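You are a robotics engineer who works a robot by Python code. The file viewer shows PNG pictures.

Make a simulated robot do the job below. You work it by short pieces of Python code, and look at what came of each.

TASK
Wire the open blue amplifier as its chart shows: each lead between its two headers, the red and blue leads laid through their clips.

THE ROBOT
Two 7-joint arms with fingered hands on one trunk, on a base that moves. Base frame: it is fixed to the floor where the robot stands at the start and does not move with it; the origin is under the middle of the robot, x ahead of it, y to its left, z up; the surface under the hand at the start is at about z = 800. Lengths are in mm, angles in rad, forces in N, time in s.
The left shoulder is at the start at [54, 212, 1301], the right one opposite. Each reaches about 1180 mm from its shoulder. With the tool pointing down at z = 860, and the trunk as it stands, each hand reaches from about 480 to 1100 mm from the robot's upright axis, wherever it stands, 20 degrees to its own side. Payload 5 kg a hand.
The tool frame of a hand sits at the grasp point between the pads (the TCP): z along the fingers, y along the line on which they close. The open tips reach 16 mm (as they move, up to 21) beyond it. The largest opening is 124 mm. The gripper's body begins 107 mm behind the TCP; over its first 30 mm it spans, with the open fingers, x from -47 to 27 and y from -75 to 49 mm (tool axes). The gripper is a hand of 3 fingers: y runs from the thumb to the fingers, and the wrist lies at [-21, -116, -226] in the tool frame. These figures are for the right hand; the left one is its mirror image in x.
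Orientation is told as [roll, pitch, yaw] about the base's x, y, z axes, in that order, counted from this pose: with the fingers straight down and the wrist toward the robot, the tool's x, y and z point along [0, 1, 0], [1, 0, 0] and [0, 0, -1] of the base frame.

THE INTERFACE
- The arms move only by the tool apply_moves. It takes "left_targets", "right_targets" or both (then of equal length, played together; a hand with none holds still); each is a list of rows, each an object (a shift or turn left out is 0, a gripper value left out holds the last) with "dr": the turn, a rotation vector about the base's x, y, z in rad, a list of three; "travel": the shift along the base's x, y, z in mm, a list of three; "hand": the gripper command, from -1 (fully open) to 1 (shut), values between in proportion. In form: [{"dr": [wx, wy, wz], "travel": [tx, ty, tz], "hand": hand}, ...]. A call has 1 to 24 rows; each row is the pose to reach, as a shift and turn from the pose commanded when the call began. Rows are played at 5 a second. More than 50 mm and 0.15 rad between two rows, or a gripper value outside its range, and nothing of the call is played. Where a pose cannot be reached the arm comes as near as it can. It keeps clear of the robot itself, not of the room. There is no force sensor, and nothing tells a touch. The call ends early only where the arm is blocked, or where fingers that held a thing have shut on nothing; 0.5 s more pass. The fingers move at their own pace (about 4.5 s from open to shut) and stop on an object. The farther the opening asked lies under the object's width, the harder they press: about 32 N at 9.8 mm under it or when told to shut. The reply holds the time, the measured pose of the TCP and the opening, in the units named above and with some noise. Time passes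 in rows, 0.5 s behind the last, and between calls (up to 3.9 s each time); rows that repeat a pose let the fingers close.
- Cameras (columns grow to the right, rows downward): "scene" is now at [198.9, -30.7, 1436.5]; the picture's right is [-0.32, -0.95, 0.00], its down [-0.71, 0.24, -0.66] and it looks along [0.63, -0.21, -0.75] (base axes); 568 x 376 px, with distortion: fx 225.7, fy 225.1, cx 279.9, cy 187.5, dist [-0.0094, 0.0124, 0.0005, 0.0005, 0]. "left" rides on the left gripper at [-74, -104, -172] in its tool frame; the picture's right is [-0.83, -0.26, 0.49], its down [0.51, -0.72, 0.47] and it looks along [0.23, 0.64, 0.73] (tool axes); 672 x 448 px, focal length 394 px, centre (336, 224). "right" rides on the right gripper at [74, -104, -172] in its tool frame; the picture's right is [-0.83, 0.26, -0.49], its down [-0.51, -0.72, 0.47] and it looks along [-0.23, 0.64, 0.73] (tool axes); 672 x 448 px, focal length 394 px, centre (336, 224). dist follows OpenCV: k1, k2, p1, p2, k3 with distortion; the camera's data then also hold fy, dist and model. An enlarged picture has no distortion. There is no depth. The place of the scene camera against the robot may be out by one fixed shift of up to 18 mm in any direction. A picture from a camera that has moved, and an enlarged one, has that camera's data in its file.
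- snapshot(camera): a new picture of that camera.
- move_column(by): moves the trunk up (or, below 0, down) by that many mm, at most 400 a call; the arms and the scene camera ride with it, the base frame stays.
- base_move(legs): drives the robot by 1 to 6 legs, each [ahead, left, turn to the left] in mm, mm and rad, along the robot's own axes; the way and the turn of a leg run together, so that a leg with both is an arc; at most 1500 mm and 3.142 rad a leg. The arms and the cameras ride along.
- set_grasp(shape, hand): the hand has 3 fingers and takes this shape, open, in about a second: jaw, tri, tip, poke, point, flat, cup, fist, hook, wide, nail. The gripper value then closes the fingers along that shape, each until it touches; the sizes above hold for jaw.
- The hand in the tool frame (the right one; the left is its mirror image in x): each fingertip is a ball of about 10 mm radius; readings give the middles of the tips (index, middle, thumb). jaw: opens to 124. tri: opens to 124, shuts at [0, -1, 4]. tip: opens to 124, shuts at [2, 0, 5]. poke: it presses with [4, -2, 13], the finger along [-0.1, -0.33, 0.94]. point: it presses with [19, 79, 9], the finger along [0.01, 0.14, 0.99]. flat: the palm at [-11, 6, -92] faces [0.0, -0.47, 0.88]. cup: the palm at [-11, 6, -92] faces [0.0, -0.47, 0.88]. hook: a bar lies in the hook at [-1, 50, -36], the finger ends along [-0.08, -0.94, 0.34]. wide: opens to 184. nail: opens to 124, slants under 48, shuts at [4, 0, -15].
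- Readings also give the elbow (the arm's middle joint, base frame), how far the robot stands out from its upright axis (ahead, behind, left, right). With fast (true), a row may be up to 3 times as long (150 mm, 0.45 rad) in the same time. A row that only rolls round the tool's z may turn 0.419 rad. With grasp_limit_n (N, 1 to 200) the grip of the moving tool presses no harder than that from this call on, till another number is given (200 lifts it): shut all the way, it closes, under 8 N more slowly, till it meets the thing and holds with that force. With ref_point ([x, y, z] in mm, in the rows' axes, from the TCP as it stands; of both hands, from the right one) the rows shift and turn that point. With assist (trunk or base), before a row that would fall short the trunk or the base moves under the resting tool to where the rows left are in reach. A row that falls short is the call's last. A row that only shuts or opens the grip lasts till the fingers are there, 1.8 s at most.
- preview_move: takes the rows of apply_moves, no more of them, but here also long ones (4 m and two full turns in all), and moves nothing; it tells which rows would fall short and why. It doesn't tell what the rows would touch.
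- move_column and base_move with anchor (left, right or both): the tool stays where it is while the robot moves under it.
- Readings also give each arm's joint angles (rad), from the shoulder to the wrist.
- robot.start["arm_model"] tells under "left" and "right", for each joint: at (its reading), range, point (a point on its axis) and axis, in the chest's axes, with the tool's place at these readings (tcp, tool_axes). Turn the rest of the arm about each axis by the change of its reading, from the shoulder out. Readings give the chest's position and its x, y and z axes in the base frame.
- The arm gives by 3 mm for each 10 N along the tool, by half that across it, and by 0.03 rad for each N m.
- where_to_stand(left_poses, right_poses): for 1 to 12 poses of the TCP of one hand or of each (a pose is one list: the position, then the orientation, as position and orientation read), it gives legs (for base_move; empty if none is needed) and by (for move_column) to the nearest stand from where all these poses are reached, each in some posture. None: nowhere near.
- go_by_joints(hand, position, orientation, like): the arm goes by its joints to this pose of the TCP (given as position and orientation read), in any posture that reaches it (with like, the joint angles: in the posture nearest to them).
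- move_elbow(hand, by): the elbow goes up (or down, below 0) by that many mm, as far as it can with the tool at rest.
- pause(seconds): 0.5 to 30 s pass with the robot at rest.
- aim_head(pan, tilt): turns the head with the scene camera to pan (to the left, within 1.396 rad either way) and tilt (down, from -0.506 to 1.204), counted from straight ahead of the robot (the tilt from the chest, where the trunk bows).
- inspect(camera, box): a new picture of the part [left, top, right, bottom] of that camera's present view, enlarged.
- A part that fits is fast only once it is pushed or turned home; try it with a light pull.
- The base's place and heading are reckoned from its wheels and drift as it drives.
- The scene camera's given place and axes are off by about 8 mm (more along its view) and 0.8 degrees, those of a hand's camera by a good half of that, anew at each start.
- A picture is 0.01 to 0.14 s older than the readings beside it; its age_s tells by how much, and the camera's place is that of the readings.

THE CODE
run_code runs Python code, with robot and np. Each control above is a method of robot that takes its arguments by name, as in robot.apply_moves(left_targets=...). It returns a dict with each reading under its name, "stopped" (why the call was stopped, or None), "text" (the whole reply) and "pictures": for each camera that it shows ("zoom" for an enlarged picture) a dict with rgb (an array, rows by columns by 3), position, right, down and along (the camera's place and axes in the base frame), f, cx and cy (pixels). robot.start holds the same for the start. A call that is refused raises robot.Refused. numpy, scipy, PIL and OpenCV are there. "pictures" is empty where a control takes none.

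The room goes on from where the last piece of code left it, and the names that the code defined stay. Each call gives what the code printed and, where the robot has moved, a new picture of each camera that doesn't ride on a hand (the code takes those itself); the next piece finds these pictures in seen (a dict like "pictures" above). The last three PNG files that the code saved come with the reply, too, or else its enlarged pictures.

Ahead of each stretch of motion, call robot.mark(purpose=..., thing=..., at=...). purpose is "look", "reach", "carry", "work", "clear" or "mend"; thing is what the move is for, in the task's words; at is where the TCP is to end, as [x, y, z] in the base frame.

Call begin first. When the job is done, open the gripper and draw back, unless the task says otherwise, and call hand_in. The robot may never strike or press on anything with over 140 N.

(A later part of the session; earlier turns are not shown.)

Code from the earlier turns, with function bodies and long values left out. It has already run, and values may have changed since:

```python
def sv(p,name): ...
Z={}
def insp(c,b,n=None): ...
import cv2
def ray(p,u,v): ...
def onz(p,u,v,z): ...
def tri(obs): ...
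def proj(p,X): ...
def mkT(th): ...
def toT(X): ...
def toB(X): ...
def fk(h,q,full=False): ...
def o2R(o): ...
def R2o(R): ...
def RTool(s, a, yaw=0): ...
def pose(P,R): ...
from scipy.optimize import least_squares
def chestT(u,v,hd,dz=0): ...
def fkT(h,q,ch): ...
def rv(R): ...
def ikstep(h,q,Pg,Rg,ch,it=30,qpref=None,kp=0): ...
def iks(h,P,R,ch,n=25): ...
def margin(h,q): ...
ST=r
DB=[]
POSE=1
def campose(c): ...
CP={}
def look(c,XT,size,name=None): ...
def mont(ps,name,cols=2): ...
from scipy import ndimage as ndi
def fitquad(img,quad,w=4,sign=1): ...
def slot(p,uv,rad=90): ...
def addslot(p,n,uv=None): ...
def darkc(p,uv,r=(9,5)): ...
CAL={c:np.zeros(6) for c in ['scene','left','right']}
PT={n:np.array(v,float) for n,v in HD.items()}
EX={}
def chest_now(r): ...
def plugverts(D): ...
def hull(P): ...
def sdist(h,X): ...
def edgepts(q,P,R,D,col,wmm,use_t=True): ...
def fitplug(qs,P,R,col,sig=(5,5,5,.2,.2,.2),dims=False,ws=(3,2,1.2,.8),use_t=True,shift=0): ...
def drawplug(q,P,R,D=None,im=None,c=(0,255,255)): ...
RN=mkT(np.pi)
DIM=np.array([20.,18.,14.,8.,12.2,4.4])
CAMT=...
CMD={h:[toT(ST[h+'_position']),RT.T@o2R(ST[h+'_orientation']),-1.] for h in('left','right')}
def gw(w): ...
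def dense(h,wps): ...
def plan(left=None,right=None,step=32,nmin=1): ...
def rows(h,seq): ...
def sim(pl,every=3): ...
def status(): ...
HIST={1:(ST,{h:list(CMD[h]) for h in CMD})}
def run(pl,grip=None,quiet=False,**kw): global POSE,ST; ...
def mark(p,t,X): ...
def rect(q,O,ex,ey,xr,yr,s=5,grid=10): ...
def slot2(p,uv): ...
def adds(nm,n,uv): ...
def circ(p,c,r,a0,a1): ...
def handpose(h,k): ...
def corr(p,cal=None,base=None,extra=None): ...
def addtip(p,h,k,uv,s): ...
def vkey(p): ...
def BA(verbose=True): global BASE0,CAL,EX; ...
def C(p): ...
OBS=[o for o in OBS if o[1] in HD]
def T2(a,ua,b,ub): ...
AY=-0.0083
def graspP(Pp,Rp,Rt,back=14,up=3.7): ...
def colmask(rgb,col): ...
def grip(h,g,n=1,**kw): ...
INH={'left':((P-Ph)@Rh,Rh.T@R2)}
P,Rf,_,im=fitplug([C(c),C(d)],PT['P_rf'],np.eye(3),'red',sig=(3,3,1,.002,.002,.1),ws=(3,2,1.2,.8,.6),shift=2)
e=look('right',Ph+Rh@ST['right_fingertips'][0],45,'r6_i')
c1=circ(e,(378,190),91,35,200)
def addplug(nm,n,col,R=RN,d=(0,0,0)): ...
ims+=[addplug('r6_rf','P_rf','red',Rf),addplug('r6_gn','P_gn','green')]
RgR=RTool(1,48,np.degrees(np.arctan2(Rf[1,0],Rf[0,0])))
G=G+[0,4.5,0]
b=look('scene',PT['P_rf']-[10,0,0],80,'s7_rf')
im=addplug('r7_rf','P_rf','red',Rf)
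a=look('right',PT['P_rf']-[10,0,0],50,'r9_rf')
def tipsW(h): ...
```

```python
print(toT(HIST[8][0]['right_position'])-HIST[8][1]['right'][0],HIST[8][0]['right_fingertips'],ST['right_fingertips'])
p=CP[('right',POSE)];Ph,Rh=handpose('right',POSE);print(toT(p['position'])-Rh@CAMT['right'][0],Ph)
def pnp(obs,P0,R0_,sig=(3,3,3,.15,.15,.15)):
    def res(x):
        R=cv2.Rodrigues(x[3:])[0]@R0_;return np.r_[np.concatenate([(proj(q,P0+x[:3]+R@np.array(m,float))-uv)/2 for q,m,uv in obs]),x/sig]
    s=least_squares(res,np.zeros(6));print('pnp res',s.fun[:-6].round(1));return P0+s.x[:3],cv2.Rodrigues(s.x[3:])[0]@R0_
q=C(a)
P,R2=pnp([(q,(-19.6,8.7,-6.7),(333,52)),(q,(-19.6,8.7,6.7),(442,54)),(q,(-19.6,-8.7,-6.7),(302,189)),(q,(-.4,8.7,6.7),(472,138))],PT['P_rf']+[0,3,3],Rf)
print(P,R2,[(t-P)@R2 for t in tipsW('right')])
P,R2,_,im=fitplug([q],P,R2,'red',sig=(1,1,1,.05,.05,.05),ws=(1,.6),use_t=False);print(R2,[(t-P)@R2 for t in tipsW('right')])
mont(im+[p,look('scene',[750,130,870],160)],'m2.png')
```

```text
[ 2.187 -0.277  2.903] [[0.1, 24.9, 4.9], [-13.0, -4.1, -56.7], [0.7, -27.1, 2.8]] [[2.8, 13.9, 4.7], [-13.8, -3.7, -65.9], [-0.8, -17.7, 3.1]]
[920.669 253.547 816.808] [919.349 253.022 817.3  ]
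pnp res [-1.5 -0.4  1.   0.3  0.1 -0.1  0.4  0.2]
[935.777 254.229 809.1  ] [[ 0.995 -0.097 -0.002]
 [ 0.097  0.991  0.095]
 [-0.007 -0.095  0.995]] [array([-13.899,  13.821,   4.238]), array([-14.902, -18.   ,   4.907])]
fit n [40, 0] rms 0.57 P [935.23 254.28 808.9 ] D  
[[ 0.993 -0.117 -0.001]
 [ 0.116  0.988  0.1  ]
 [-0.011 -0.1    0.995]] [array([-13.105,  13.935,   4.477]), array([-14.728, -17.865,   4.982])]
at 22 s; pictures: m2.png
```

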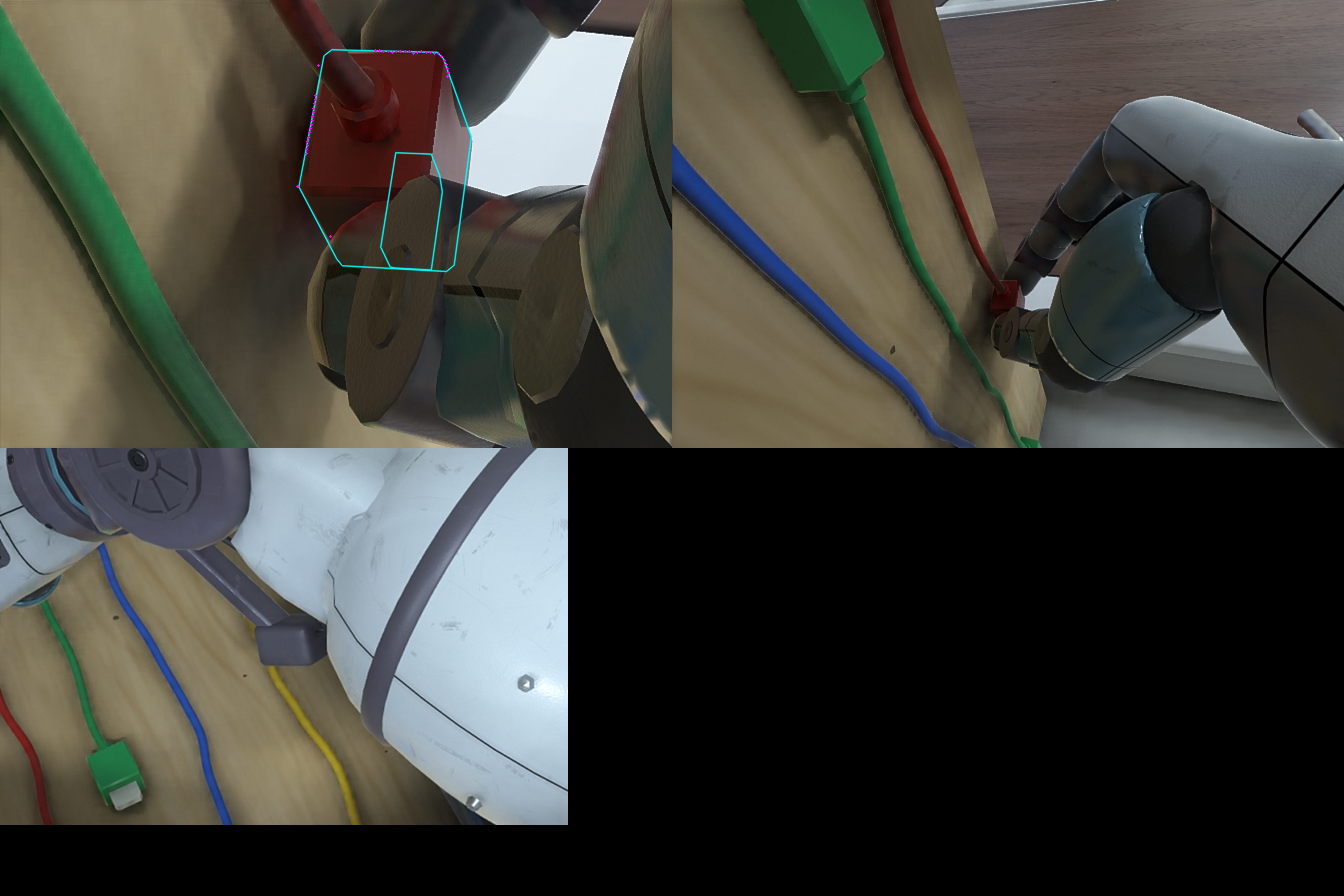

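```python
Ph,Rh=handpose('right',POSE);INH['right']=((P-Ph)@Rh,Rh.T@R2)
mark('carry','red lead',[830,15,850])
run(plan(right=[(CMD['right'][0]+[-15,-3,28],None)],step=14))
def inhW(h):
    Ph,Rh=handpose(h,POSE);return Ph+Rh@INH[h][0],Rh@INH[h][1]
Pp,Rp=inhW('right');a=look('right',Pp-10*Rp[:,0],45)
Pl,Rl=inhW('left');b=look('left',Pl-8*Rl[:,0],45);c=look('scene',Pl-8*Rl[:,0],50)
mont([drawplug(C(a),Pp,Rp),a,b,c],'m1.png')
```

```text
left P [520.7 245.8 862.7] err [ 0.7 -1.2  0.7] [-3. -1.  2.] w 7.8 q [ 0.7   0.59 -0.62  1.88  1.73 -1.58 -0.21] el [424. 696. 922.] j6 [711. 363. 985.] tips [-4.1, 7.0, 4.9] [-0.8, -23.0, 2.6]
right P [904.8 249.7 842.2] err [1.  1.2 1.8] [-4.  2. -4.] w 11.1 q [ 0.93  0.25 -0.74  1.6   0.86 -0.88 -1.42] el [373. -78. 919.] j6 [ 755.  131. 1009.] tips [3.8, 13.6, 6.1] [0.6, -17.8, 2.6]
t 22.9 chest [ 154.  284. 1308.] POSE 10
at 23 s; pictures: scene, m1.png
```

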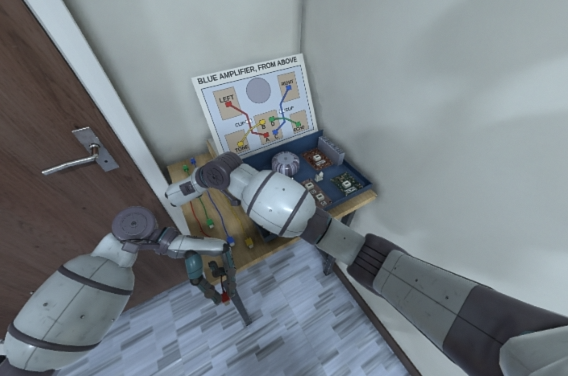

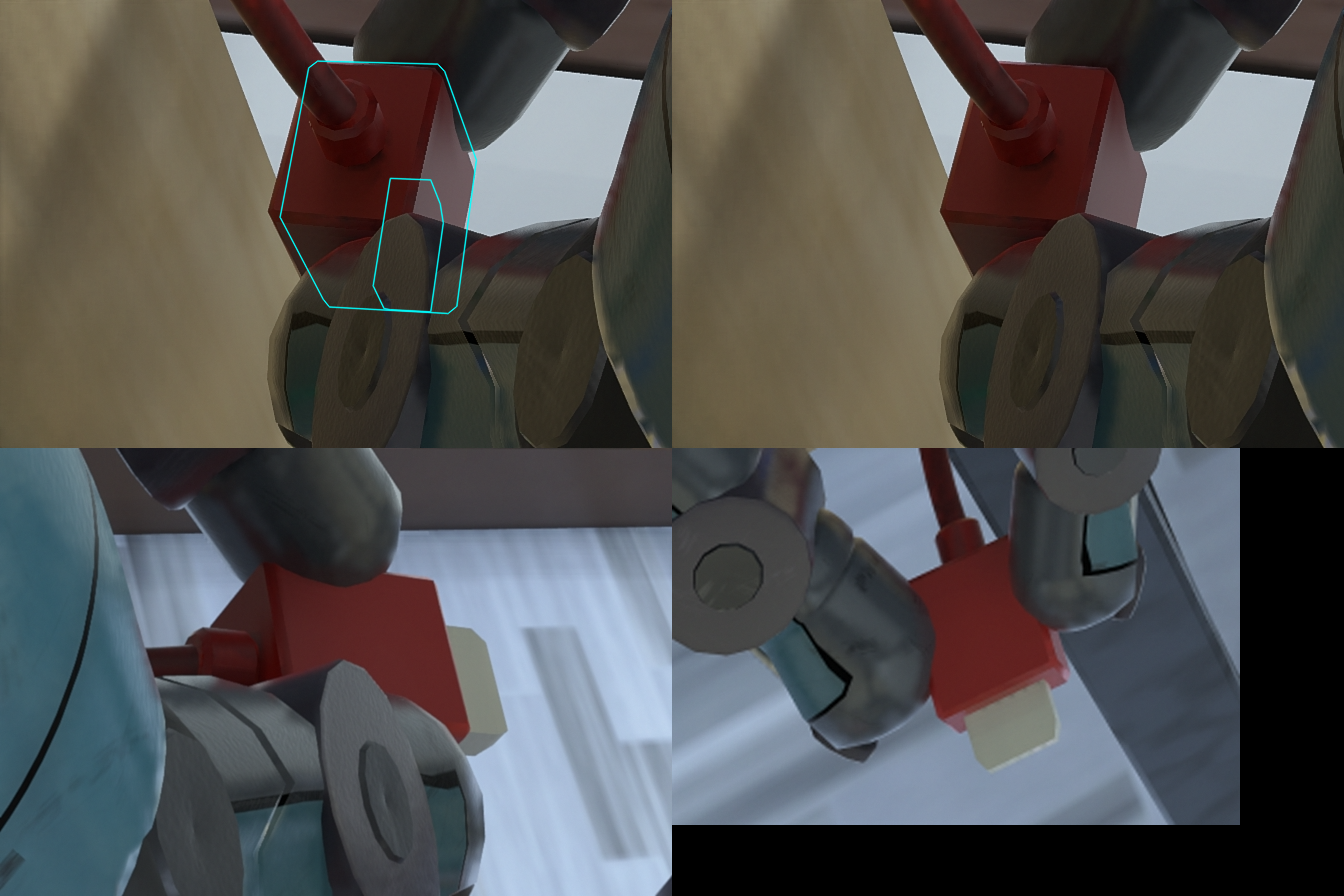

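```python
def colmask2(rgb,col):
    hsv=cv2.cvtColor(cv2.GaussianBlur(rgb,(0,0),1.0),cv2.COLOR_RGB2HSV).astype(float);H,S,V=hsv[...,0]*2,hsv[...,1]/255,hsv[...,2]/255
    if col=='red':return ((H<20)|(H>325))&((S>.38)|((S>.17)&(V>.3)))&(V>.1)
    if col=='green':return (H>75)&(H<178)&((S>.35)|((S>.17)&(V>.3)))&(V>.1)
    return colmask(rgb,col)
def edgepts(q,P,R,D,col,wmm,use_t=True):
    B,Tn,Bt=[hull(proj(q,P+v@R.T)) for v in plugverts(D)];s=q['f']/((P-q['position'])@q['along'])
    lab=cv2.cvtColor(cv2.GaussianBlur(q['rgb'],(0,0),0.8).astype(np.float32)/255,cv2.COLOR_RGB2LAB).astype(float)*[2.55,1,1]
    mb=colmask2(q['rgb'],col).astype(float);mw=colmask(q['rgb'],'white').astype(float);out=[];Hh,Ww=mb.shape
    front=(q['position']-P)@R[:,0]>0
    for k,(h,m) in enumerate(((B,mb),(Tn,mw))):
        pts=[]
        for a,e,n,l in zip(*h):
            if k==1 and not use_t: break
            if l<1.5*s:continue
            for t in np.arange(.6*s,l-.5*s,.4*s):
                x=a+e*t/l
                if not(6<x[0]<Ww-6 and 6<x[1]<Hh-6):continue
                if k==0 and ((front and sdist(Tn,x[None])[0]<.6*s) or sdist(Bt,x[None])[0]<0):continue
                if k==1 and not front and sdist(B,x[None])[0]<.6*s:continue
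                ks=np.arange(-wmm*s,wmm*s,.5);yy,xx=x[1]+ks*n[1]-.5,x[0]+ks*n[0]-.5;dt=np.linspace(-.5,.5,7)[:,None]*s/l
                g=sum(np.gradient(ndi.map_coordinates(lab[...,c],[yy+dt*e[1],xx+dt*e[0]],order=1,mode='nearest').mean(0))**2*w for c,w in enumerate((.4 if k==0 else 1,1,1)))**.5
                o=max(.5*s,3)
                mi=ndi.map_coordinates(m,[yy-o*n[1],xx-o*n[0]],order=1);mo=ndi.map_coordinates(m,[yy+o*n[1],xx+o*n[0]],order=1)
                sc=ndi.gaussian_filter1d(g,1.5)*(mi>.5)*((mo<.5) if k==0 else 1-.4*mo);j=sc.argmax()
                if sc[j]>.7 and 0<j<len(ks)-1 and sc[j-1]>0 and sc[j+1]>0:pts.append(x+ks[j]*n)
        out.append(np.array(pts).reshape(-1,2))
    return out
def fitplug(qs,P,R,col,sig=(5,5,5,.2,.2,.2),dims=False,ws=(3,2,1.2,.8),use_t=True,shift=0,tips=None):
    P0=np.array(P,float);Rr=np.array(R);sv_=np.repeat(np.broadcast_to(shift,len(qs)),2)+1e-3;x=np.zeros(6+2*len(qs));V=plugverts(DIM)
    def un(x): return P0+x[:3],cv2.Rodrigues(x[3:6])[0]@Rr,DIM
    def sh(x,i):
        q=dict(qs[i]);d=x[6+2*i:][:2];q['position']=q['position']+d[0]*q['right']+d[1]*q['down'];return q
    for w in ws:
        E=[edgepts(sh(x,i),*un(x),col,w,use_t) for i in range(len(qs))]
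        def res(x):
            P,R,D=un(x);r=[]
            for i,e in enumerate(E):
                q=sh(x,i);s=q['f']/((P-q['position'])@q['along'])
                for k in(0,1):
                    if len(e[k]): d=sdist(hull(proj(q,P+V[k]@R.T)),e[k])/s/(w*.25); r.append(np.sign(d)*np.sqrt(np.log1p(d*d)))
            r.append(x[:6]/sig);r.append(x[6:]/sv_)
            if tips is not None:
                a,b=[(t-P)@R for t in tips];r.append(np.array([(a[0]-b[0])/1.,(a[2]-b[2])/1.,((a[1]+b[1])/2+.75)/.3]))
            return np.concatenate(r)
        so=least_squares(res,x,x_scale=np.r_[1,1,1,.05,.05,.05,np.minimum(sv_,1)]);x=so.x
    P,R,D=un(x);ims=[]
    for i,e in enumerate(E):
        im=drawplug(sh(x,i),P,R,D)
        for k in(0,1):
            for pt in e[k]:cv2.circle(im,(int(pt[0]),int(pt[1])),1,(255,0,255),-1)
        ims.append(im)
    print('fit n',[len(k) for e in E for k in e],'rms',round(float(np.sqrt(np.mean(so.fun**2))),2),'P',P.round(2),x[6:].round(1),'' if tips is None else [((t-P)@R).round(1) for t in tips])
    return P,R,D,ims
def inhand(h,col,ps,ws=(2,1.2,.8,.5,.5),use_t=True,shift=1.):
    Pp,Rp=inhW(h);Ph,Rh=handpose(h,POSE)
    P,R,_,im=fitplug([corr(ps[0],CAL)]+[C(p) for p in ps[1:]],Pp,Rp,col,sig=(2,2,2,.1,.1,.1),ws=ws,use_t=use_t,shift=[0]+[shift]*(len(ps)-1),tips=tipsW(h))
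    INH[h]=((P-Ph)@Rh,Rh.T@R);print(h,'inh',INH[h][0].round(2),'axis',INH[h][1][:,0],'wide',INH[h][1][:,1]);return im
ims=inhand('left','red',[b,c])+inhand('right','red',[a],use_t=False);mont(ims,'m2.png',3)
def insR(h):
    # hand orientation with the tongue straight down, wrist to the left
    Ri=INH[h][1];x=np.array([0,0,-1.]);y=mkT(AY)@[0,-np.sign(Ri[1,1]),0];return np.stack([x,y,np.cross(x,y)],1)@Ri.T
def insP(h,n,gap): return PT[n]+[0,0,gap]-insR(h)@INH[h][0]
print(insR('left'),insP('left','LEFT',0),insR('right'),insP('right','A',0))
```

```text
fit n [67, 36, 54, 50] rms 0.59 P [504.29 254.19 856.11] [ 0.   0.  -1.2 -1.4] [array([-12.1,  14.2,   5. ]), array([-12.8, -16.1,   4.2])]
left inh [-4.82 -8.12 16.84] axis [-0.505 -0.097  0.858] wide [-0.074  0.995  0.07 ]
fit n [69, 0] rms 0.64 P [919.05 248.   833.46] [0. 0.] [array([-12.5,  15. ,   2.5]), array([-13. , -16.6,   5. ])]
right inh [-3.66 -1.56 16.31] axis [-0.68   0.     0.734] wide [0.052 0.997 0.048]
[[ 0.861  0.02   0.509]
 [ 0.066 -0.995 -0.074]
 [ 0.505  0.097 -0.858]] [829.214   8.9   847.647] [[ 0.731 -0.079  0.677]
 [-0.058 -0.997 -0.053]
 [ 0.68  -0.    -0.734]] [653.168 -97.258 844.556]
at 23 s; pictures: none, as the robot has not moved
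```

```python
RL=insR('left');HL=insP('left','LEFT',22)
pl=plan(left=[([600,240,950],RTool(-1,-28)),([720,150,985],RTool(-1,5)),(HL+[-15,5,60],RL),(HL,RL)],
 right=[([885,200,950],RTool(1,48,-3)),([830,10,1000],RTool(1,48,-12)),([765,-120,980],RTool(1,48,-20)),([725,-140,935],RTool(1,48,-20))]);sim(pl,2)
print([round(np.linalg.norm(a[0]-b[0])) for a,b in zip(pl['left'],pl['right'])])
```

```text
left 17
  1 ok [546. 246. 899.] [ 0.77  0.6  -0.6   1.95  1.68 -1.58 -0.19] el [449. 697. 938.] j6 [ 718.  362. 1046.] cam [ 612.  350. 1074.]
  3 ok [590. 241. 944.] [ 0.88  0.61 -0.59  2.02  1.58 -1.59 -0.19] el [487. 693. 963.] j6 [ 724.  357. 1127.] cam [ 615.  345. 1130.]
  5 ok [638. 223. 967.] [ 0.97  0.59 -0.61  2.03  1.44 -1.57 -0.24] el [518. 678. 980.] j6 [ 727.  339. 1175.] cam [ 620.  327. 1153.]
  7 ok [688. 182. 981.] [ 1.06  0.53 -0.67  2.02  1.25 -1.53 -0.3 ] el [549. 643. 992.] j6 [ 726.  298. 1205.] cam [ 627.  286. 1158.]
  9 ok [733. 135. 984.] [ 1.11  0.46 -0.74  1.98  1.05 -1.45 -0.36] el [567. 609. 997.] j6 [ 722.  253. 1209.] cam [ 635.  240. 1143.]
  11 ok [775.  68. 967.] [ 1.13  0.37 -0.81  1.89  0.84 -1.32 -0.41] el [573. 563. 989.] j6 [ 723.  194. 1182.] cam [ 650.  177. 1102.]
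  13 ok [809.  17. 937.] [ 1.11  0.3  -0.88  1.8   0.63 -1.15 -0.45] el [564. 532. 973.] j6 [ 718.  150. 1134.] cam [ 660.  128. 1043.]
  15 ok [827.   9. 886.] [ 1.07  0.29 -0.9   1.72  0.57 -1.03 -0.49] el [549. 530. 958.] j6 [ 728.  142. 1078.] cam [673. 120. 986.]
  16 ok [829.   9. 870.] [ 1.06  0.29 -0.91  1.69  0.57 -1.   -0.5 ] el [545. 530. 954.] j6 [ 731.  142. 1062.] cam [676. 120. 970.]
right 17
  1 ok [898. 237. 887.] [ 0.95  0.28 -0.71  1.69  0.84 -0.95 -1.33] el [378. -90. 925.] j6 [ 745.  121. 1054.] cam [721. 132. 947.]
  3 ok [887. 205. 945.] [ 0.97  0.32 -0.66  1.8   0.82 -1.05 -1.23] el [ 379. -112.  936.] j6 [ 728.   97. 1112.] cam [ 705.  110. 1005.]
  5 ok [872. 156. 972.] [ 0.96  0.39 -0.61  1.88  0.83 -1.09 -1.18] el [ 364. -142.  943.] j6 [ 708.   56. 1139.] cam [ 685.   70. 1032.]
  7 ok [854.  86. 992.] [ 0.93  0.49 -0.53  1.94  0.89 -1.11 -1.17] el [ 335. -185.  953.] j6 [ 685.   -5. 1158.] cam [ 663.   10. 1052.]
  9 ok [ 832.   15. 1000.] [ 0.88  0.6  -0.44  1.98  0.96 -1.1  -1.18] el [ 297. -224.  964.] j6 [ 658.  -67. 1167.] cam [ 637.  -51. 1060.]
  11 ok [805. -54. 996.] [ 0.8   0.7  -0.35  2.01  1.01 -1.06 -1.19] el [ 248. -258.  975.] j6 [ 626. -125. 1163.] cam [ 606. -107. 1056.]
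  13 ok [ 772. -113.  983.] [ 0.68  0.79 -0.25  2.04  1.05 -1.   -1.2 ] el [ 193. -282.  985.] j6 [ 589. -172. 1150.] cam [ 570. -153. 1043.]
  15 ok [ 734. -137.  947.] [ 0.52  0.85 -0.18  2.07  1.08 -0.91 -1.25] el [ 137. -291.  989.] j6 [ 551. -194. 1114.] cam [ 532. -174. 1008.]
  16 ok [ 725. -140.  935.] [ 0.48  0.86 -0.17  2.07  1.09 -0.88 -1.26] el [ 124. -291.  989.] j6 [ 541. -196. 1102.] cam [ 523. -177.  995.]
every row is in reach
left fingertips at the last pose, as now bent (base frame): [[782.0, -274.0, 864.0], [765.0, -250.0, 937.0], [793.0, -245.0, 864.0]]
right fingertips at the last pose, as now bent (base frame): [[649.0, -362.0, 929.0], [602.0, -345.0, 994.0], [628.0, -387.0, 934.0]]
[374, 353, 326, 299, 271, 243, 216, 191, 172, 156, 139, 129, 130, 144, 165, 184, 193]
at 23 s; pictures: scene
```

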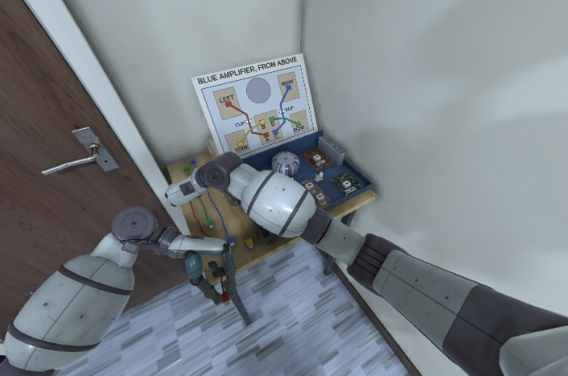

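View /workdir/runs/start0/m2.png

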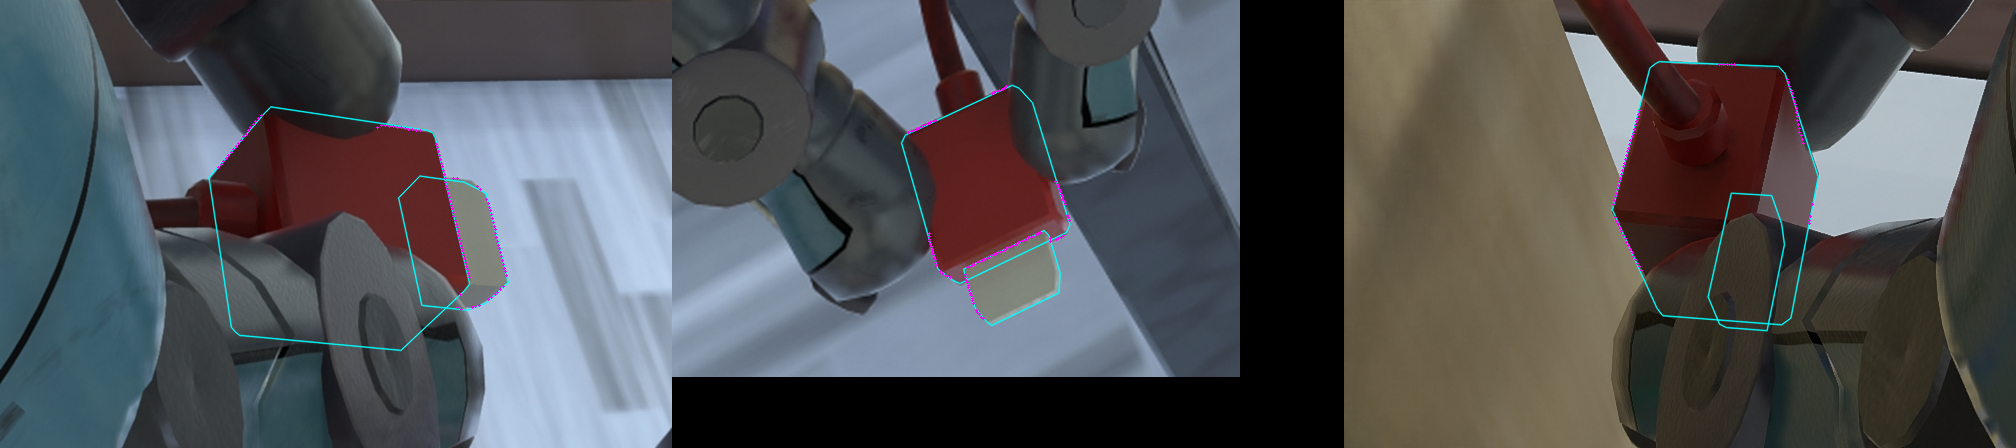

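```python
def simq(h,wps,q=None):
    pl=plan(**{h:wps});ch=chest_now(ST);q=ST[h+'_joint angles'] if q is None else q;mv=1e9;mm=9;ok=True;dc=1e9
    for P,R in pl[h]:
        q,e,pts=ikstep(h,q,P,R,ch);ok&=e<1e-3;mv=min(mv,pts[3][1]);mm=min(mm,margin(h,q))
        cam=P+R@CAMT[h][0];dc=min(dc,min(np.linalg.norm(cam-(pts[5]+(pts[4]-pts[5])*t)) for t in(.3,.45,.6)))
    print(ok,'min elbow v',round(mv),'margin',round(mm,2),'cam-bulb',round(dc),'q',q.round(2),'el',pts[3].round(),'j6',pts[5].round(),'cam',cam.round());return q
RA=insR('right');HA=insP('right','A',22)
for y,t,Pe in [(-45,48,[725,-120,950]),(-60,48,[725,-120,950]),(-60,35,[725,-120,950]),(-90,48,[725,-120,950]),(-90,30,[725,-120,950]),(-75,45,[760,-120,970])]:
    w=[([885,200,950],RTool(1,48,-8)),([830,10,1000],RTool(1,(48+t)/2,y*.6)),(Pe,RTool(1,t,y))]
    print(y,t);simq('right',w);simq('right',w+[([690,-110,950],RTool(-1,20,50)),(HA+[0,0,40],RA),(HA,RA)])
```

```text
-45 48
True min elbow v -217 margin 0.3 cam-bulb 93 q [ 0.51  0.63 -0.2   2.22  0.42 -1.14 -0.72] el [ 157. -217.  920.] j6 [ 535.  -94. 1117.] cam [ 526.  -68. 1010.]
True min elbow v -223 margin 0.0 cam-bulb 93 q [ 0.24 -0.39  0.14  2.25 -0.69 -1.11  1.31] el [145. 252. 856.] j6 [ 494.   32. 1017.] cam [ 599.   11. 1043.]
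-60 48
True min elbow v -172 margin 0.29 cam-bulb 93 q [ 0.55  0.51 -0.25  2.22  0.11 -1.31 -0.53] el [ 187. -171.  892.] j6 [ 548.  -45. 1117.] cam [ 546.  -18. 1010.]
True min elbow v -181 margin 0.0 cam-bulb 93 q [ 0.24 -0.39  0.14  2.25 -0.69 -1.11  1.31] el [145. 252. 856.] j6 [ 494.   32. 1017.] cam [ 599.   11. 1043.]
-60 35
True min elbow v -187 margin 0.34 cam-bulb 90 q [ 0.62  0.53 -0.2   2.18  0.36 -1.42 -0.48] el [ 212. -187.  907.] j6 [ 569.  -81. 1147.] cam [ 555.  -34. 1048.]
True min elbow v -192 margin 0.0 cam-bulb 90 q [ 0.24 -0.39  0.14  2.25 -0.69 -1.11  1.31] el [145. 252. 856.] j6 [ 494.   32. 1017.] cam [ 599.   11. 1043.]
-90 48
True min elbow v -100 margin 0.37 cam-bulb 93 q [ 0.66  0.3  -0.36  2.11 -0.41 -1.64 -0.26] el [262. -88. 870.] j6 [ 609.   33. 1117.] cam [ 621.   57. 1010.]
True min elbow v -102 margin 0.0 cam-bulb 93 q [ 0.24 -0.39  0.14  2.25 -0.69 -1.11  1.31] el [145. 252. 856.] j6 [ 494.   32. 1017.] cam [ 599.   11. 1043.]
-90 30
True min elbow v -105 margin 0.31 cam-bulb 92 q [ 0.69  0.32 -0.22  2.12 -0.07 -1.7  -0.17] el [ 272. -103.  879.] j6 [ 609.  -26. 1156.] cam [ 621.   30. 1062.]
True min elbow v -115 margin 0.0 cam-bulb 92 q [ 0.24 -0.39  0.14  2.25 -0.69 -1.11  1.31] el [145. 252. 856.] j6 [ 494.   32. 1017.] cam [ 599.   11. 1043.]
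-75 45
True min elbow v -129 margin 0.39 cam-bulb 93 q [ 0.7   0.38 -0.31  2.12 -0.1  -1.52 -0.39] el [ 269. -128.  889.] j6 [ 611.  -11. 1145.] cam [ 615.   21. 1039.]
True min elbow v -139 margin 0.0 cam-bulb 93 q [ 0.24 -0.39  0.14  2.25 -0.69 -1.11  1.31] el [145. 252. 856.] j6 [ 494.   32. 1017.] cam [ 599.   11. 1043.]
at 23 s; pictures: none, as the robot has not moved
```

```python
s=iks('right',HA,RA,chest_now(ST),40);s.sort(key=lambda x:x[1][3][1])
for q,pts in s:
    if q[5]<0:print(q.round(2),pts[3].round())
pl=plan(left=[([600,240,950],RTool(-1,-28)),([720,160,990],RTool(-1,5)),(HL+[-15,8,65],RL),(HL,RL)],
 right=[([885,200,950],RTool(1,48,-8)),([835,10,1005],RTool(1,48,-27)),([765,-115,990],RTool(1,48,-40)),([725,-135,950],RTool(1,48,-44))])
mark('carry','red lead to the LEFT header',insP('left','LEFT',0))
run(pl)
Pl,Rl=inhW('left');a=look('left',Pl-[0,0,5],65,'l11');b=look('right',Pl-[0,0,5],75,'r11')
mont([a,b,CP[('left',POSE)],CP[('right',POSE)]],'m1.png')
```

```text
[ 1.74  0.9  -2.11  2.25  0.28 -1.77 -2.98] [ 360. -339. 1220.]
[ 1.8   0.87 -2.18  2.25  0.31 -1.76 -2.93] [ 372. -335. 1235.]
[ 1.81  0.87 -2.19  2.25  0.31 -1.75 -2.93] [ 374. -334. 1238.]
[ 0.62  0.8  -0.79  2.25 -0.22 -1.79  2.51] [ 171. -268.  966.]
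[-0.99  2.57  0.5   2.25  0.52 -1.58 -2.54] [ 476. -253. 1357.]
[ 0.42  0.59 -0.51  2.25 -0.38 -1.71  2.24] [ 127. -185.  897.]
[ 0.37  0.5  -0.43  2.25 -0.44 -1.67  2.14] [ 114. -146.  874.]
[ 0.36  0.48 -0.41  2.25 -0.45 -1.66  2.12] [ 112. -137.  870.]
[ 0.34  0.44 -0.37  2.25 -0.47 -1.64  2.07] [ 107. -118.  861.]
[ 0.3   0.35 -0.31  2.25 -0.51 -1.59  1.99] [100. -79. 847.]
[ 0.25  0.11 -0.15  2.25 -0.61 -1.45  1.76] [ 95.  32. 824.]
[ 0.23  0.02 -0.1   2.25 -0.63 -1.39  1.69] [ 98.  71. 822.]
[ 0.23 -0.08 -0.05  2.25 -0.66 -1.33  1.6 ] [105. 116. 824.]
[ 0.23 -0.13 -0.01  2.25 -0.67 -1.29  1.55] [110. 142. 827.]
[ 0.24 -0.38  0.13  2.25 -0.69 -1.12  1.33] [143. 246. 854.]
[ 0.24 -0.38  0.13  2.25 -0.69 -1.12  1.33] [143. 247. 854.]
[ 0.24 -0.39  0.14  2.25 -0.69 -1.12  1.32] [144. 249. 855.]
[ 0.24 -0.39  0.14  2.25 -0.69 -1.12  1.32] [145. 251. 856.]
[ 0.24 -0.4   0.14  2.25 -0.69 -1.11  1.31] [146. 254. 857.]
[ 0.24 -0.4   0.15  2.25 -0.69 -1.11  1.31] [146. 254. 857.]
[ 0.24 -0.4   0.15  2.25 -0.69 -1.11  1.31] [146. 255. 857.]
[ 0.24 -0.4   0.15  2.25 -0.69 -1.11  1.31] [147. 255. 858.]
left P [828.8   8.8 870.1] err [-0.4 -0.1  0.5] [ 3. -2.  0.] w 7.9 q [ 1.06  0.29 -0.92  1.7   0.57 -1.   -0.5 ] el [547. 531. 955.] j6 [ 730.  142. 1063.] tips [-4.1, 7.0, 4.9] [-0.3, -23.2, 2.8]
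right P [ 725.3 -135.2  950.6] err [ 0.3 -0.2  0.6] [ 5. -1. -6.] w 11.9 q [ 0.5   0.65 -0.16  2.2   0.48 -1.12 -0.75] el [ 152. -222.  924.] j6 [ 534. -112. 1119.] tips [3.2, 15.0, 6.2] [1.9, -18.3, 3.3]
t 27.2 chest [ 154.  284. 1308.] POSE 11
at 27 s; pictures: scene, m1.png
```

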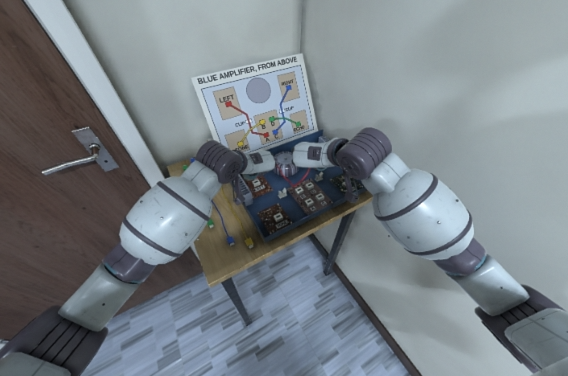

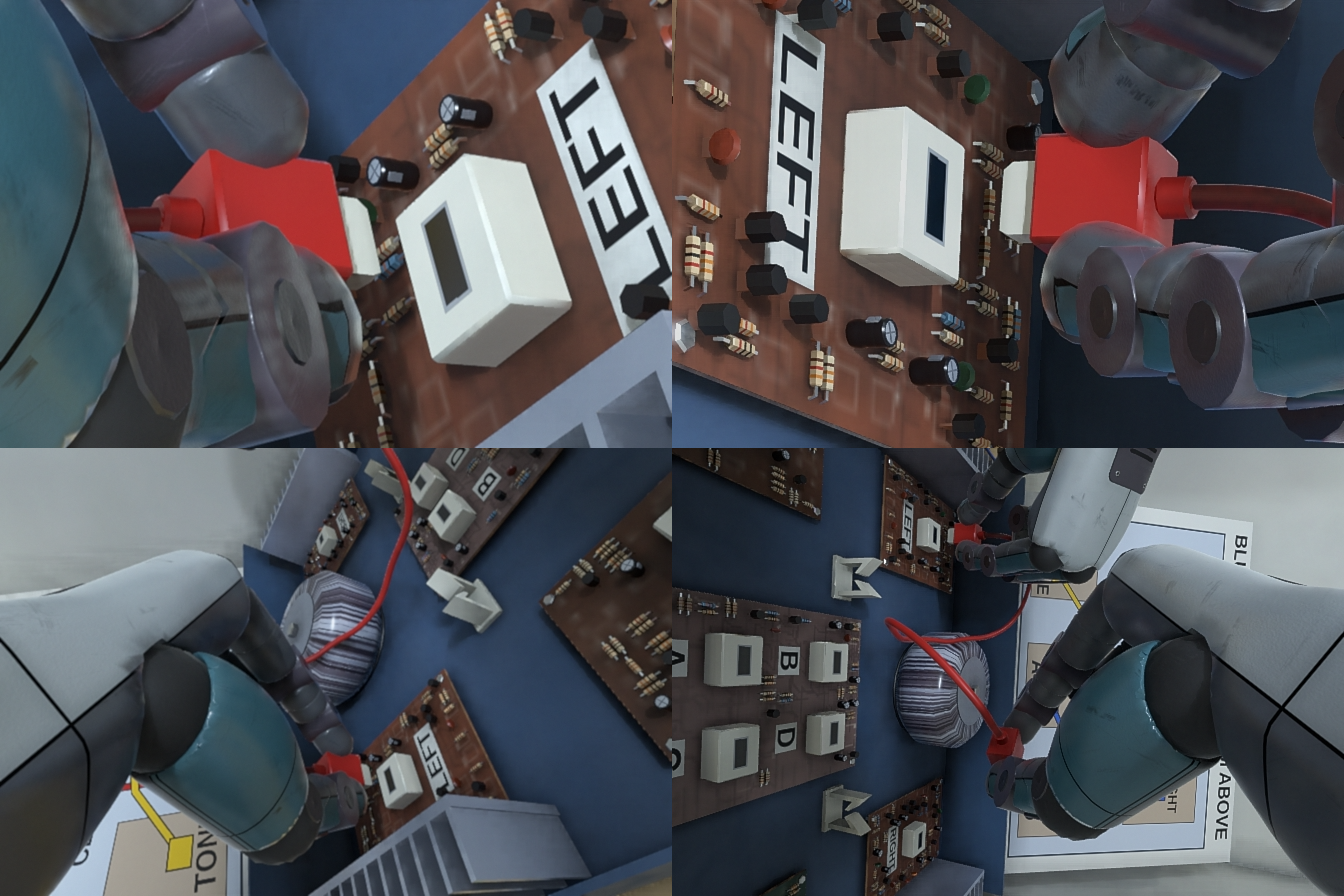

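```python
def addhdrs(c,names):
    for n in names:
        nm='%s%d_%s'%(c[0],POSE,n);p=look(c,PT[n],40,nm)
        if p is None:continue
        q=C(p);uv=proj(q,PT[n]);H,W=p['rgb'].shape[:2]
        if not(0<uv[0]<W and 0<uv[1]<H):continue
        cc,ar=slot2(p,uv);quad=proj(q,PT[n]+np.array([[2.8,6.4,0],[2.8,-6.4,0],[-2.8,-6.4,0],[-2.8,6.4,0]]));ex=cv2.contourArea(quad.astype(np.float32))
        s=q['f']/((PT[n]-q['position'])@q['along']);good=.88<ar/ex<1.12
        print(nm,((cc-uv)/s).round(2),round(ar/ex,2),good)
        if good:OBS.append((p,n,*cc,.15))
addhdrs('left',['LEFT','B','RIGHT']);addhdrs('right',['LEFT','A','B','C','D','RIGHT']);BA()
def anchored(p,n):
    q=C(p);uv=proj(q,PT[n]);cc,ar=slot2(p,uv);s=q['f']/((PT[n]-q['position'])@q['along']);d=(cc-uv)/s
    quad=proj(q,PT[n]+np.array([[2.8,6.4,0],[2.8,-6.4,0],[-2.8,-6.4,0],[-2.8,6.4,0]]));ex=cv2.contourArea(quad.astype(np.float32))
    print('anchor',p['cam'],d.round(2),round(ar/ex,2))
    if .85<ar/ex<1.15:q['position']=q['position']-d[0]*q['right']-d[1]*q['down']
    return q
def rel(h,n,col,qs,use_t=True,ws=(2,1.2,.8,.5,.5),shift=.15):
    Pp,Rp=inhW(h)
    P,R,_,im=fitplug(qs,Pp,Rp,col,sig=(2,2,2,.1,.1,.1),ws=ws,use_t=use_t,shift=shift)
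    x=np.array([0,0,-1.]);y=mkT(AY)@[0,np.sign(R[1,1]),0];Rd=np.stack([x,y,np.cross(x,y)],1)
    print('face-slot',(P-PT[n]).round(2),'tip',(P+8*R[:,0]-PT[n]).round(2),'rot err deg',np.degrees(rv(R@Rd.T)).round(1),'tips',[((t-P)@R).round(1) for t in tipsW(h)])
    return P,R,Rd,im
P,R,Rd,im=rel('left','LEFT','red',[anchored(a,'LEFT'),anchored(b,'LEFT')]);mont(im,'m2.png')
```

```text
l11_LEFT [-0.63  0.35] 1.06 True
l11_B [-0.36 -1.32] 1.07 True
l11_RIGHT [-1.67 -1.23] 1.06 True
r11_LEFT [ 1.58 -1.37] 1.18 False
r11_A [ 0.87 -1.03] 1.05 True
r11_B [ 0.88 -1.14] 1.05 True
r11_C [ 0.8 -1.1] 1.05 True
r11_D [ 0.86 -1.13] 1.05 True
r11_RIGHT [ 0.99 -1.37] 1.04 True
cost 48.20723904735681 86 [0.082 0.024 2.691]
scene [ 0.9  5.6 10.9  2.1 -9.6  7.1] [1.4 1.3 0.9 1.6 1.8 1.2]
left [-1.6 -1.4  2.8 -1.   3.  -1.7] [0.4 0.4 0.6 1.2 1.3 1.2]
right [-1.8  2.5 -0.2 -5.  -4.5  2.5] [0.4 0.5 0.6 1.8 1.6 1.3]
A [661.1 -95.6 831. ] [0.5 0.4 0.5]
B [721.2 -96.3 831. ] [0.5 0.4 0.5]
C [ 660.6 -139.7  830.9] [0.5 0.5 0.5]
D [ 720.7 -140.3  831. ] [0.5 0.4 0.5]
ECHO [ 659.3 -257.7  831.1] [0.6 0.6 0.5]
LEFT [832.6  15.9 830.9] [0.5 0.3 0.5]
P_gn [756.8 216.  807. ] [0.4 0.3 0.5]
P_rf [934.  247.3 807. ] [0.7 0.5 0.5]
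P_rn [660.6 257.3 806.9] [0.4 0.3 0.5]
RIGHT [ 829.5 -254.3  831. ] [0.6 0.6 0.5]
TONE [662.4  22.5 830.9] [0.4 0.4 0.5]
anchor left [ 0.05 -0.09] 1.0
anchor right [ 0.6  -0.05] 0.97
fit n [63, 35, 75, 40] rms 0.5 P [833.95  14.49 851.83] [ 0.1 -0.1  0.1 -0.1] 
face-slot [ 1.34 -1.37 20.94] tip [ 1.42 -1.16 12.94] rot err deg [ 1.5 -0.6 -0.5] tips [array([-13.2,  13.2,   5.3]), array([-13.2, -17.3,   4.2])]
at 27 s; pictures: m2.png
```

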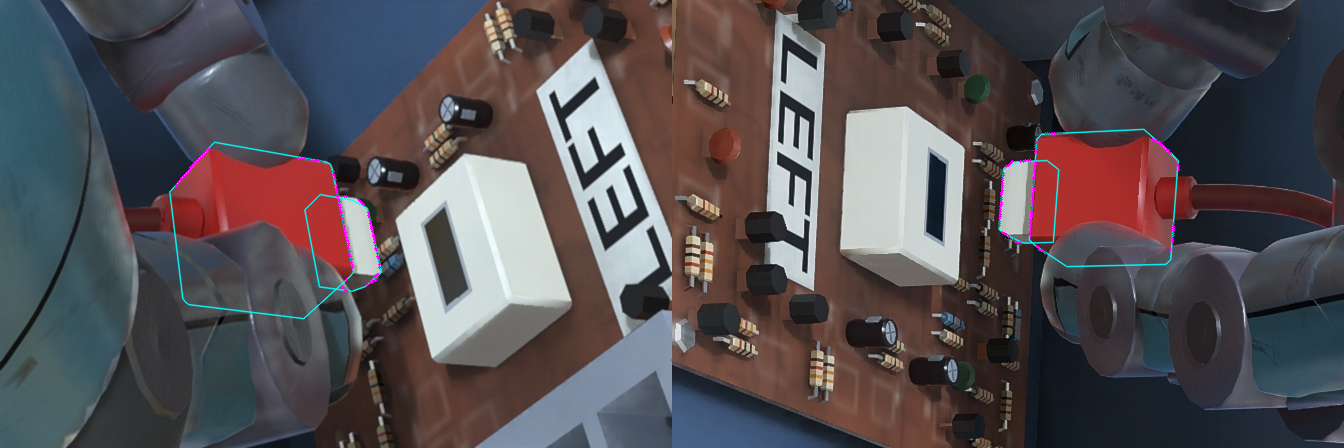

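```python
def servo(h,n,P,R,Rd,gap,rot=1.,step=6):
    Ph,Rh=handpose(h,POSE);INH[h]=((P-Ph)@Rh,Rh.T@R)
    dR=cv2.Rodrigues(rot*rv(Rd@R.T))[0];d=(PT[n]+[0,0,gap]+dR@(Ph-P))-Ph
    return run(plan(**{h:[(CMD[h][0]+d,dR@CMD[h][1])]},step=step))
servo('left','LEFT',P,R,Rd,10)
a=look('left',PT['LEFT']+[0,0,10],55);b=look('right',PT['LEFT']+[0,0,10],60)
P,R,Rd,im=rel('left','LEFT','red',[anchored(a,'LEFT'),anchored(b,'LEFT')]);mont(im,'m1.png')
```

```text
left P [826.1  11.  859. ] err [-2.   0.3  0.1] [-0. -2.  3.] w 7.9 q [ 1.03  0.3  -0.91  1.7   0.56 -0.96 -0.49] el [537. 536. 946.] j6 [ 728.  149. 1048.] tips [-4.1, 7.0, 4.9] [-0.3, -23.2, 2.8]
right P [ 725.4 -134.9  950.2] err [0.4 0.1 0.2] [ 3.  1. -6.] w 11.9 q [ 0.5   0.65 -0.16  2.2   0.48 -1.12 -0.75] el [ 152. -222.  919.] j6 [ 534. -111. 1118.] tips [3.2, 15.0, 6.2] [1.9, -18.3, 3.3]
t 28.2 chest [ 154.  284. 1308.] POSE 12
anchor left [-9.87 -4.26] 103.91
anchor right [ 0.13 -0.02] 0.87
fit n [61, 28, 79, 38] rms 0.57 P [831.66  16.36 841.28] [-0.6  0.1 -0.6 -0.1] 
face-slot [-0.94  0.5  10.38] tip [-0.92  0.53  2.38] rot err deg [ 0.2 -0.2  0.9] tips [array([-12.4,  13. ,   6.4]), array([-12.2, -17.4,   5. ])]
at 28 s; pictures: scene, m1.png
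```

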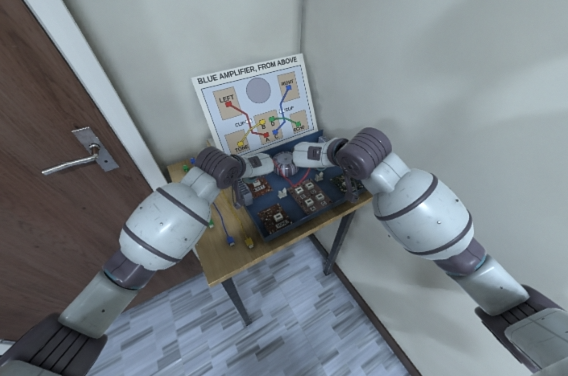

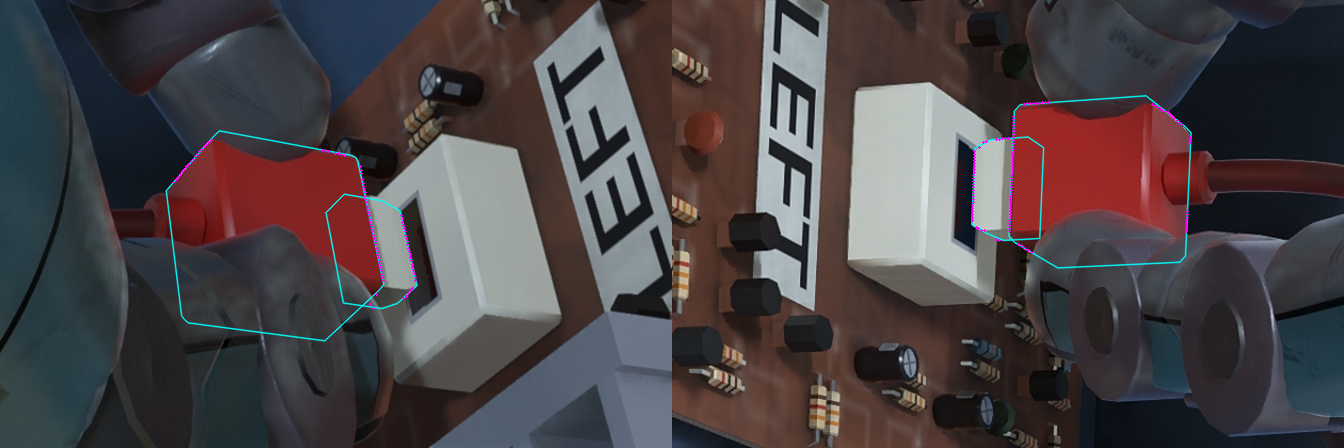

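```python
HDIM=np.array([20.,24.,13.])
def hverts(D):
    b=.8;V=[]
    for sx in(-1,1):
        for sy in(-1,1):
            for sz in(-1,1):
                for k in range(3):
                    h=np.array(D)/2-b;h[k]+=b;V.append(h*[sx,sy,sz]-[0,0,D[2]/2])
    return np.array(V)@mkT(AY).T
def hedges(q,n,D,w):
    h=hull(proj(q,PT[n]+hverts(D)));s=q['f']/((PT[n]-q['position'])@q['along']);g=ndi.gaussian_filter(q['rgb'].astype(float).min(2),.8);pts=[];Hh,Ww=g.shape
    for a,e,nn,l in zip(*h):
        for t in np.arange(1*s,l-1*s,.5*s):
            x=a+e*t/l
            if not(6<x[0]<Ww-6 and 6<x[1]<Hh-6):continue
            ks=np.arange(-w*s,w*s,.5);dt=np.linspace(-.8,.8,7)[:,None]*s/l
            pr=ndi.map_coordinates(g,[x[1]+ks*nn[1]-.5+dt*e[1],x[0]+ks*nn[0]-.5+dt*e[0]],order=1,mode='nearest').mean(0);sc=-ndi.gaussian_filter1d(np.gradient(pr),1.5);j=sc.argmax()
            if sc[j]>2.5 and 0<j<len(ks)-1:pts.append(x+ks[j]*nn)
    return np.array(pts).reshape(-1,2),s
qs=[anchored(Z['l11'],'LEFT'),anchored(Z['r11'],'LEFT'),anchored(Z['r11_A'],'A'),anchored(Z['r11_D'],'D'),anchored(Z['r1_D'],'D'),anchored(Z['l2_TONE'],'TONE')]
for w in(2,1,.5):
    E=[hedges(q,n,HDIM,w) for q,n in zip(qs,['LEFT','LEFT','A','D','D','TONE'])]
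    so=least_squares(lambda D:np.concatenate([sdist(hull(proj(q,PT[n]+hverts(D))),e[0])/e[1] for q,n,e in zip(qs,['LEFT','LEFT','A','D','D','TONE'],E)]),HDIM,loss='cauchy',f_scale=w*.2);HDIM=so.x
print(HDIM,np.median(abs(so.fun)))
def anch(p,n,ws=(2.5,1.2,.6)):
    q0=C(p);d=np.zeros(2)
    def sh(d):q=dict(q0);q['position']=q0['position']-d[0]*q['right']-d[1]*q['down'];return q
    for w in ws:
        e,s=hedges(sh(d),n,HDIM,w)
        so=least_squares(lambda d:np.r_[sdist(hull(proj(sh(d),PT[n]+hverts(HDIM))),e)/s,d*.05],d,loss='cauchy',f_scale=w*.2);d=so.x
    print('anch',p['cam'],d.round(2),len(e),round(float(np.median(abs(so.fun))),2));return sh(d)
def drawh(q,n,im):
    for Pn in(hull(proj(q,PT[n]+hverts(HDIM)))[0],proj(q,PT[n]+np.array([[2.8,6.5,0],[2.8,-6.5,0],[-2.8,-6.5,0],[-2.8,6.5,0]]))):cv2.polylines(im,[((Pn-.5)*16).astype(np.int32)],True,(255,255,0),1,cv2.LINE_AA,4)
    return im
def meas(h,n,col,cams,size=55,**kw):
    Pp,Rp=inhW(h);ps=[look(c,(PT[n]+Pp)/2+[0,0,5],size+max(0,Pp[2]-PT[n][2]-12)) for c in cams];qs=[anch(p,n) for p in ps]
    P,R,Rd,im=rel(h,n,col,qs,**kw);mont([drawh(q,n,i) for q,i in zip(qs,im)]+ps,'meas%d.png'%(len(DB)%5),len(cams));return P,R,Rd
P,R,Rd=meas('left','LEFT','red',['left','right'])
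```

```text
anchor left [ 0.05 -0.09] 1.0
anchor right [ 0.6  -0.05] 0.97
anchor right [0.02 0.01] 1.06
anchor right [0.01 0.01] 1.05
anchor right [-0.04 -0.02] 1.04
anchor left [-0.02  0.04] 1.05
[19.957 24.042 12.584] 0.06145959942207882
anch left [ 1.25 -0.36] 123 0.08
anch right [ 0.49 -0.27] 150 0.06
fit n [62, 30, 80, 38] rms 0.45 P [832.36  16.25 841.38] [ 0.2 -0.   0.2 -0. ] 
face-slot [-0.24  0.39 10.48] tip [-0.2   0.42  2.48] rot err deg [ 0.2 -0.3  0.6] tips [array([-12.3,  13. ,   7. ]), array([-12.2, -17.5,   5.7])]
at 28 s; pictures: meas1.png
```

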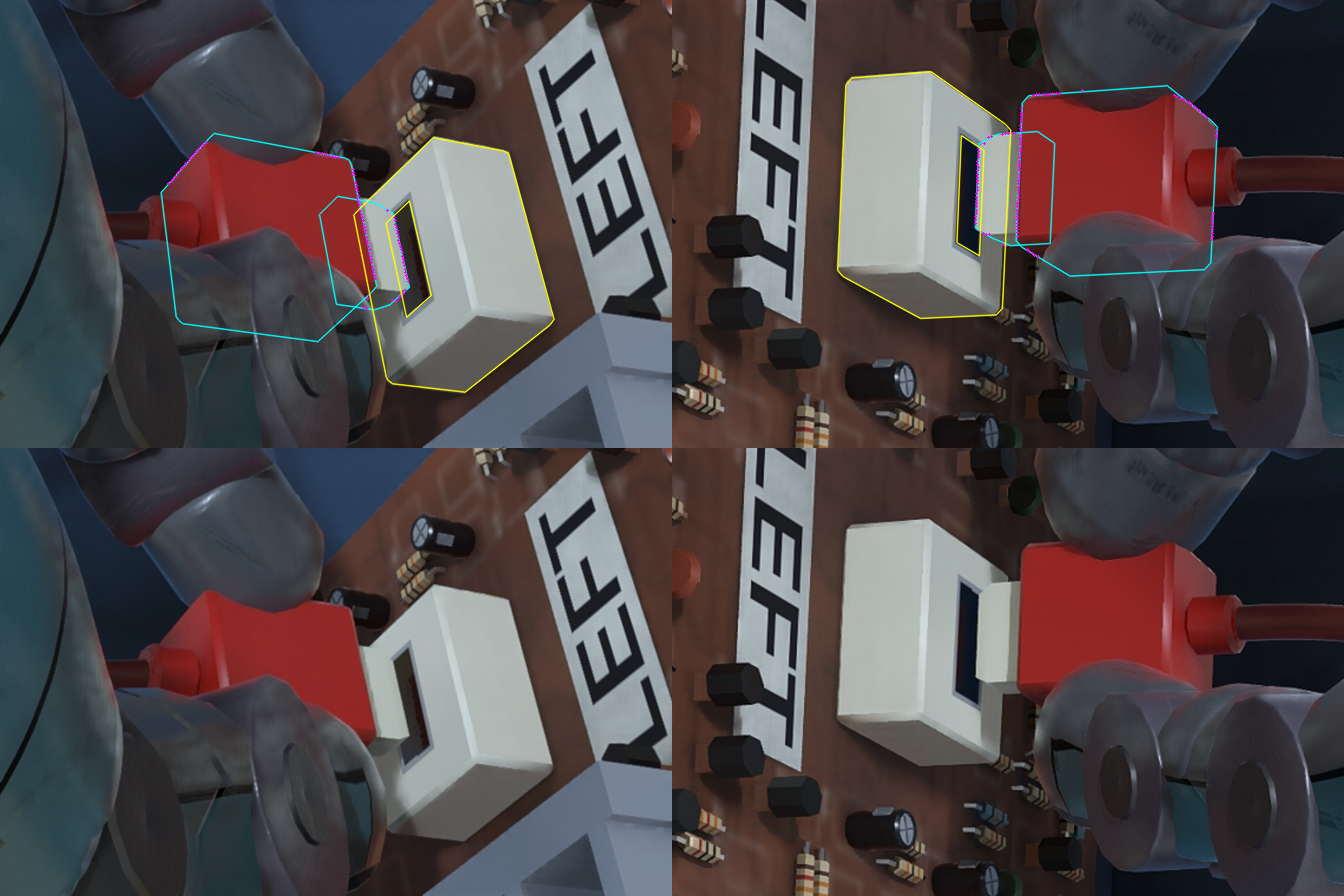

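```python
mark('work','red plug into the LEFT header',CMD['left'][0]-[0,0,12])
servo('left','LEFT',P,R,Rd,-1,rot=0,step=3)
P,R,Rd=meas('left','LEFT','red',['left','right'],use_t=False,ws=(3,2,1.2,.8,.5))
```

```text
left P [826.1   9.8 852. ] err [-2.2 -0.5  4.6] [-2. -6.  5.] w 7.9 q [ 1.03  0.3  -0.91  1.68  0.56 -0.95 -0.5 ] el [539. 533. 946.] j6 [ 727.  147. 1040.] tips [-4.1, 7.0, 4.9] [0.7, -22.8, 2.8]
right P [ 724.9 -134.8  950. ] err [-0.1  0.2  0. ] [ 3.  1. -6.] w 11.8 q [ 0.5   0.65 -0.16  2.2   0.48 -1.12 -0.76] el [ 152. -222.  919.] j6 [ 533. -112. 1117.] tips [3.2, 15.0, 6.2] [0.8, -17.5, 3.1]
t 29.7 chest [ 153.  283. 1306.] POSE 13
anch left [ 1.02 -0.46] 93 0.02
anch right [0.54 0.32] 104 0.03
fit n [65, 0, 77, 0] rms 0.44 P [832.85  15.51 835.04] [0.3 0.  0.3 0.1] 
face-slot [ 0.25 -0.35  4.15] tip [ 0.26 -0.02 -3.85] rot err deg [ 2.3 -0.1 -1.2] tips [array([-12.1,  13.2,   7.1]), array([-11.4, -17. ,   6. ])]
at 30 s; pictures: scene, meas3.png
```

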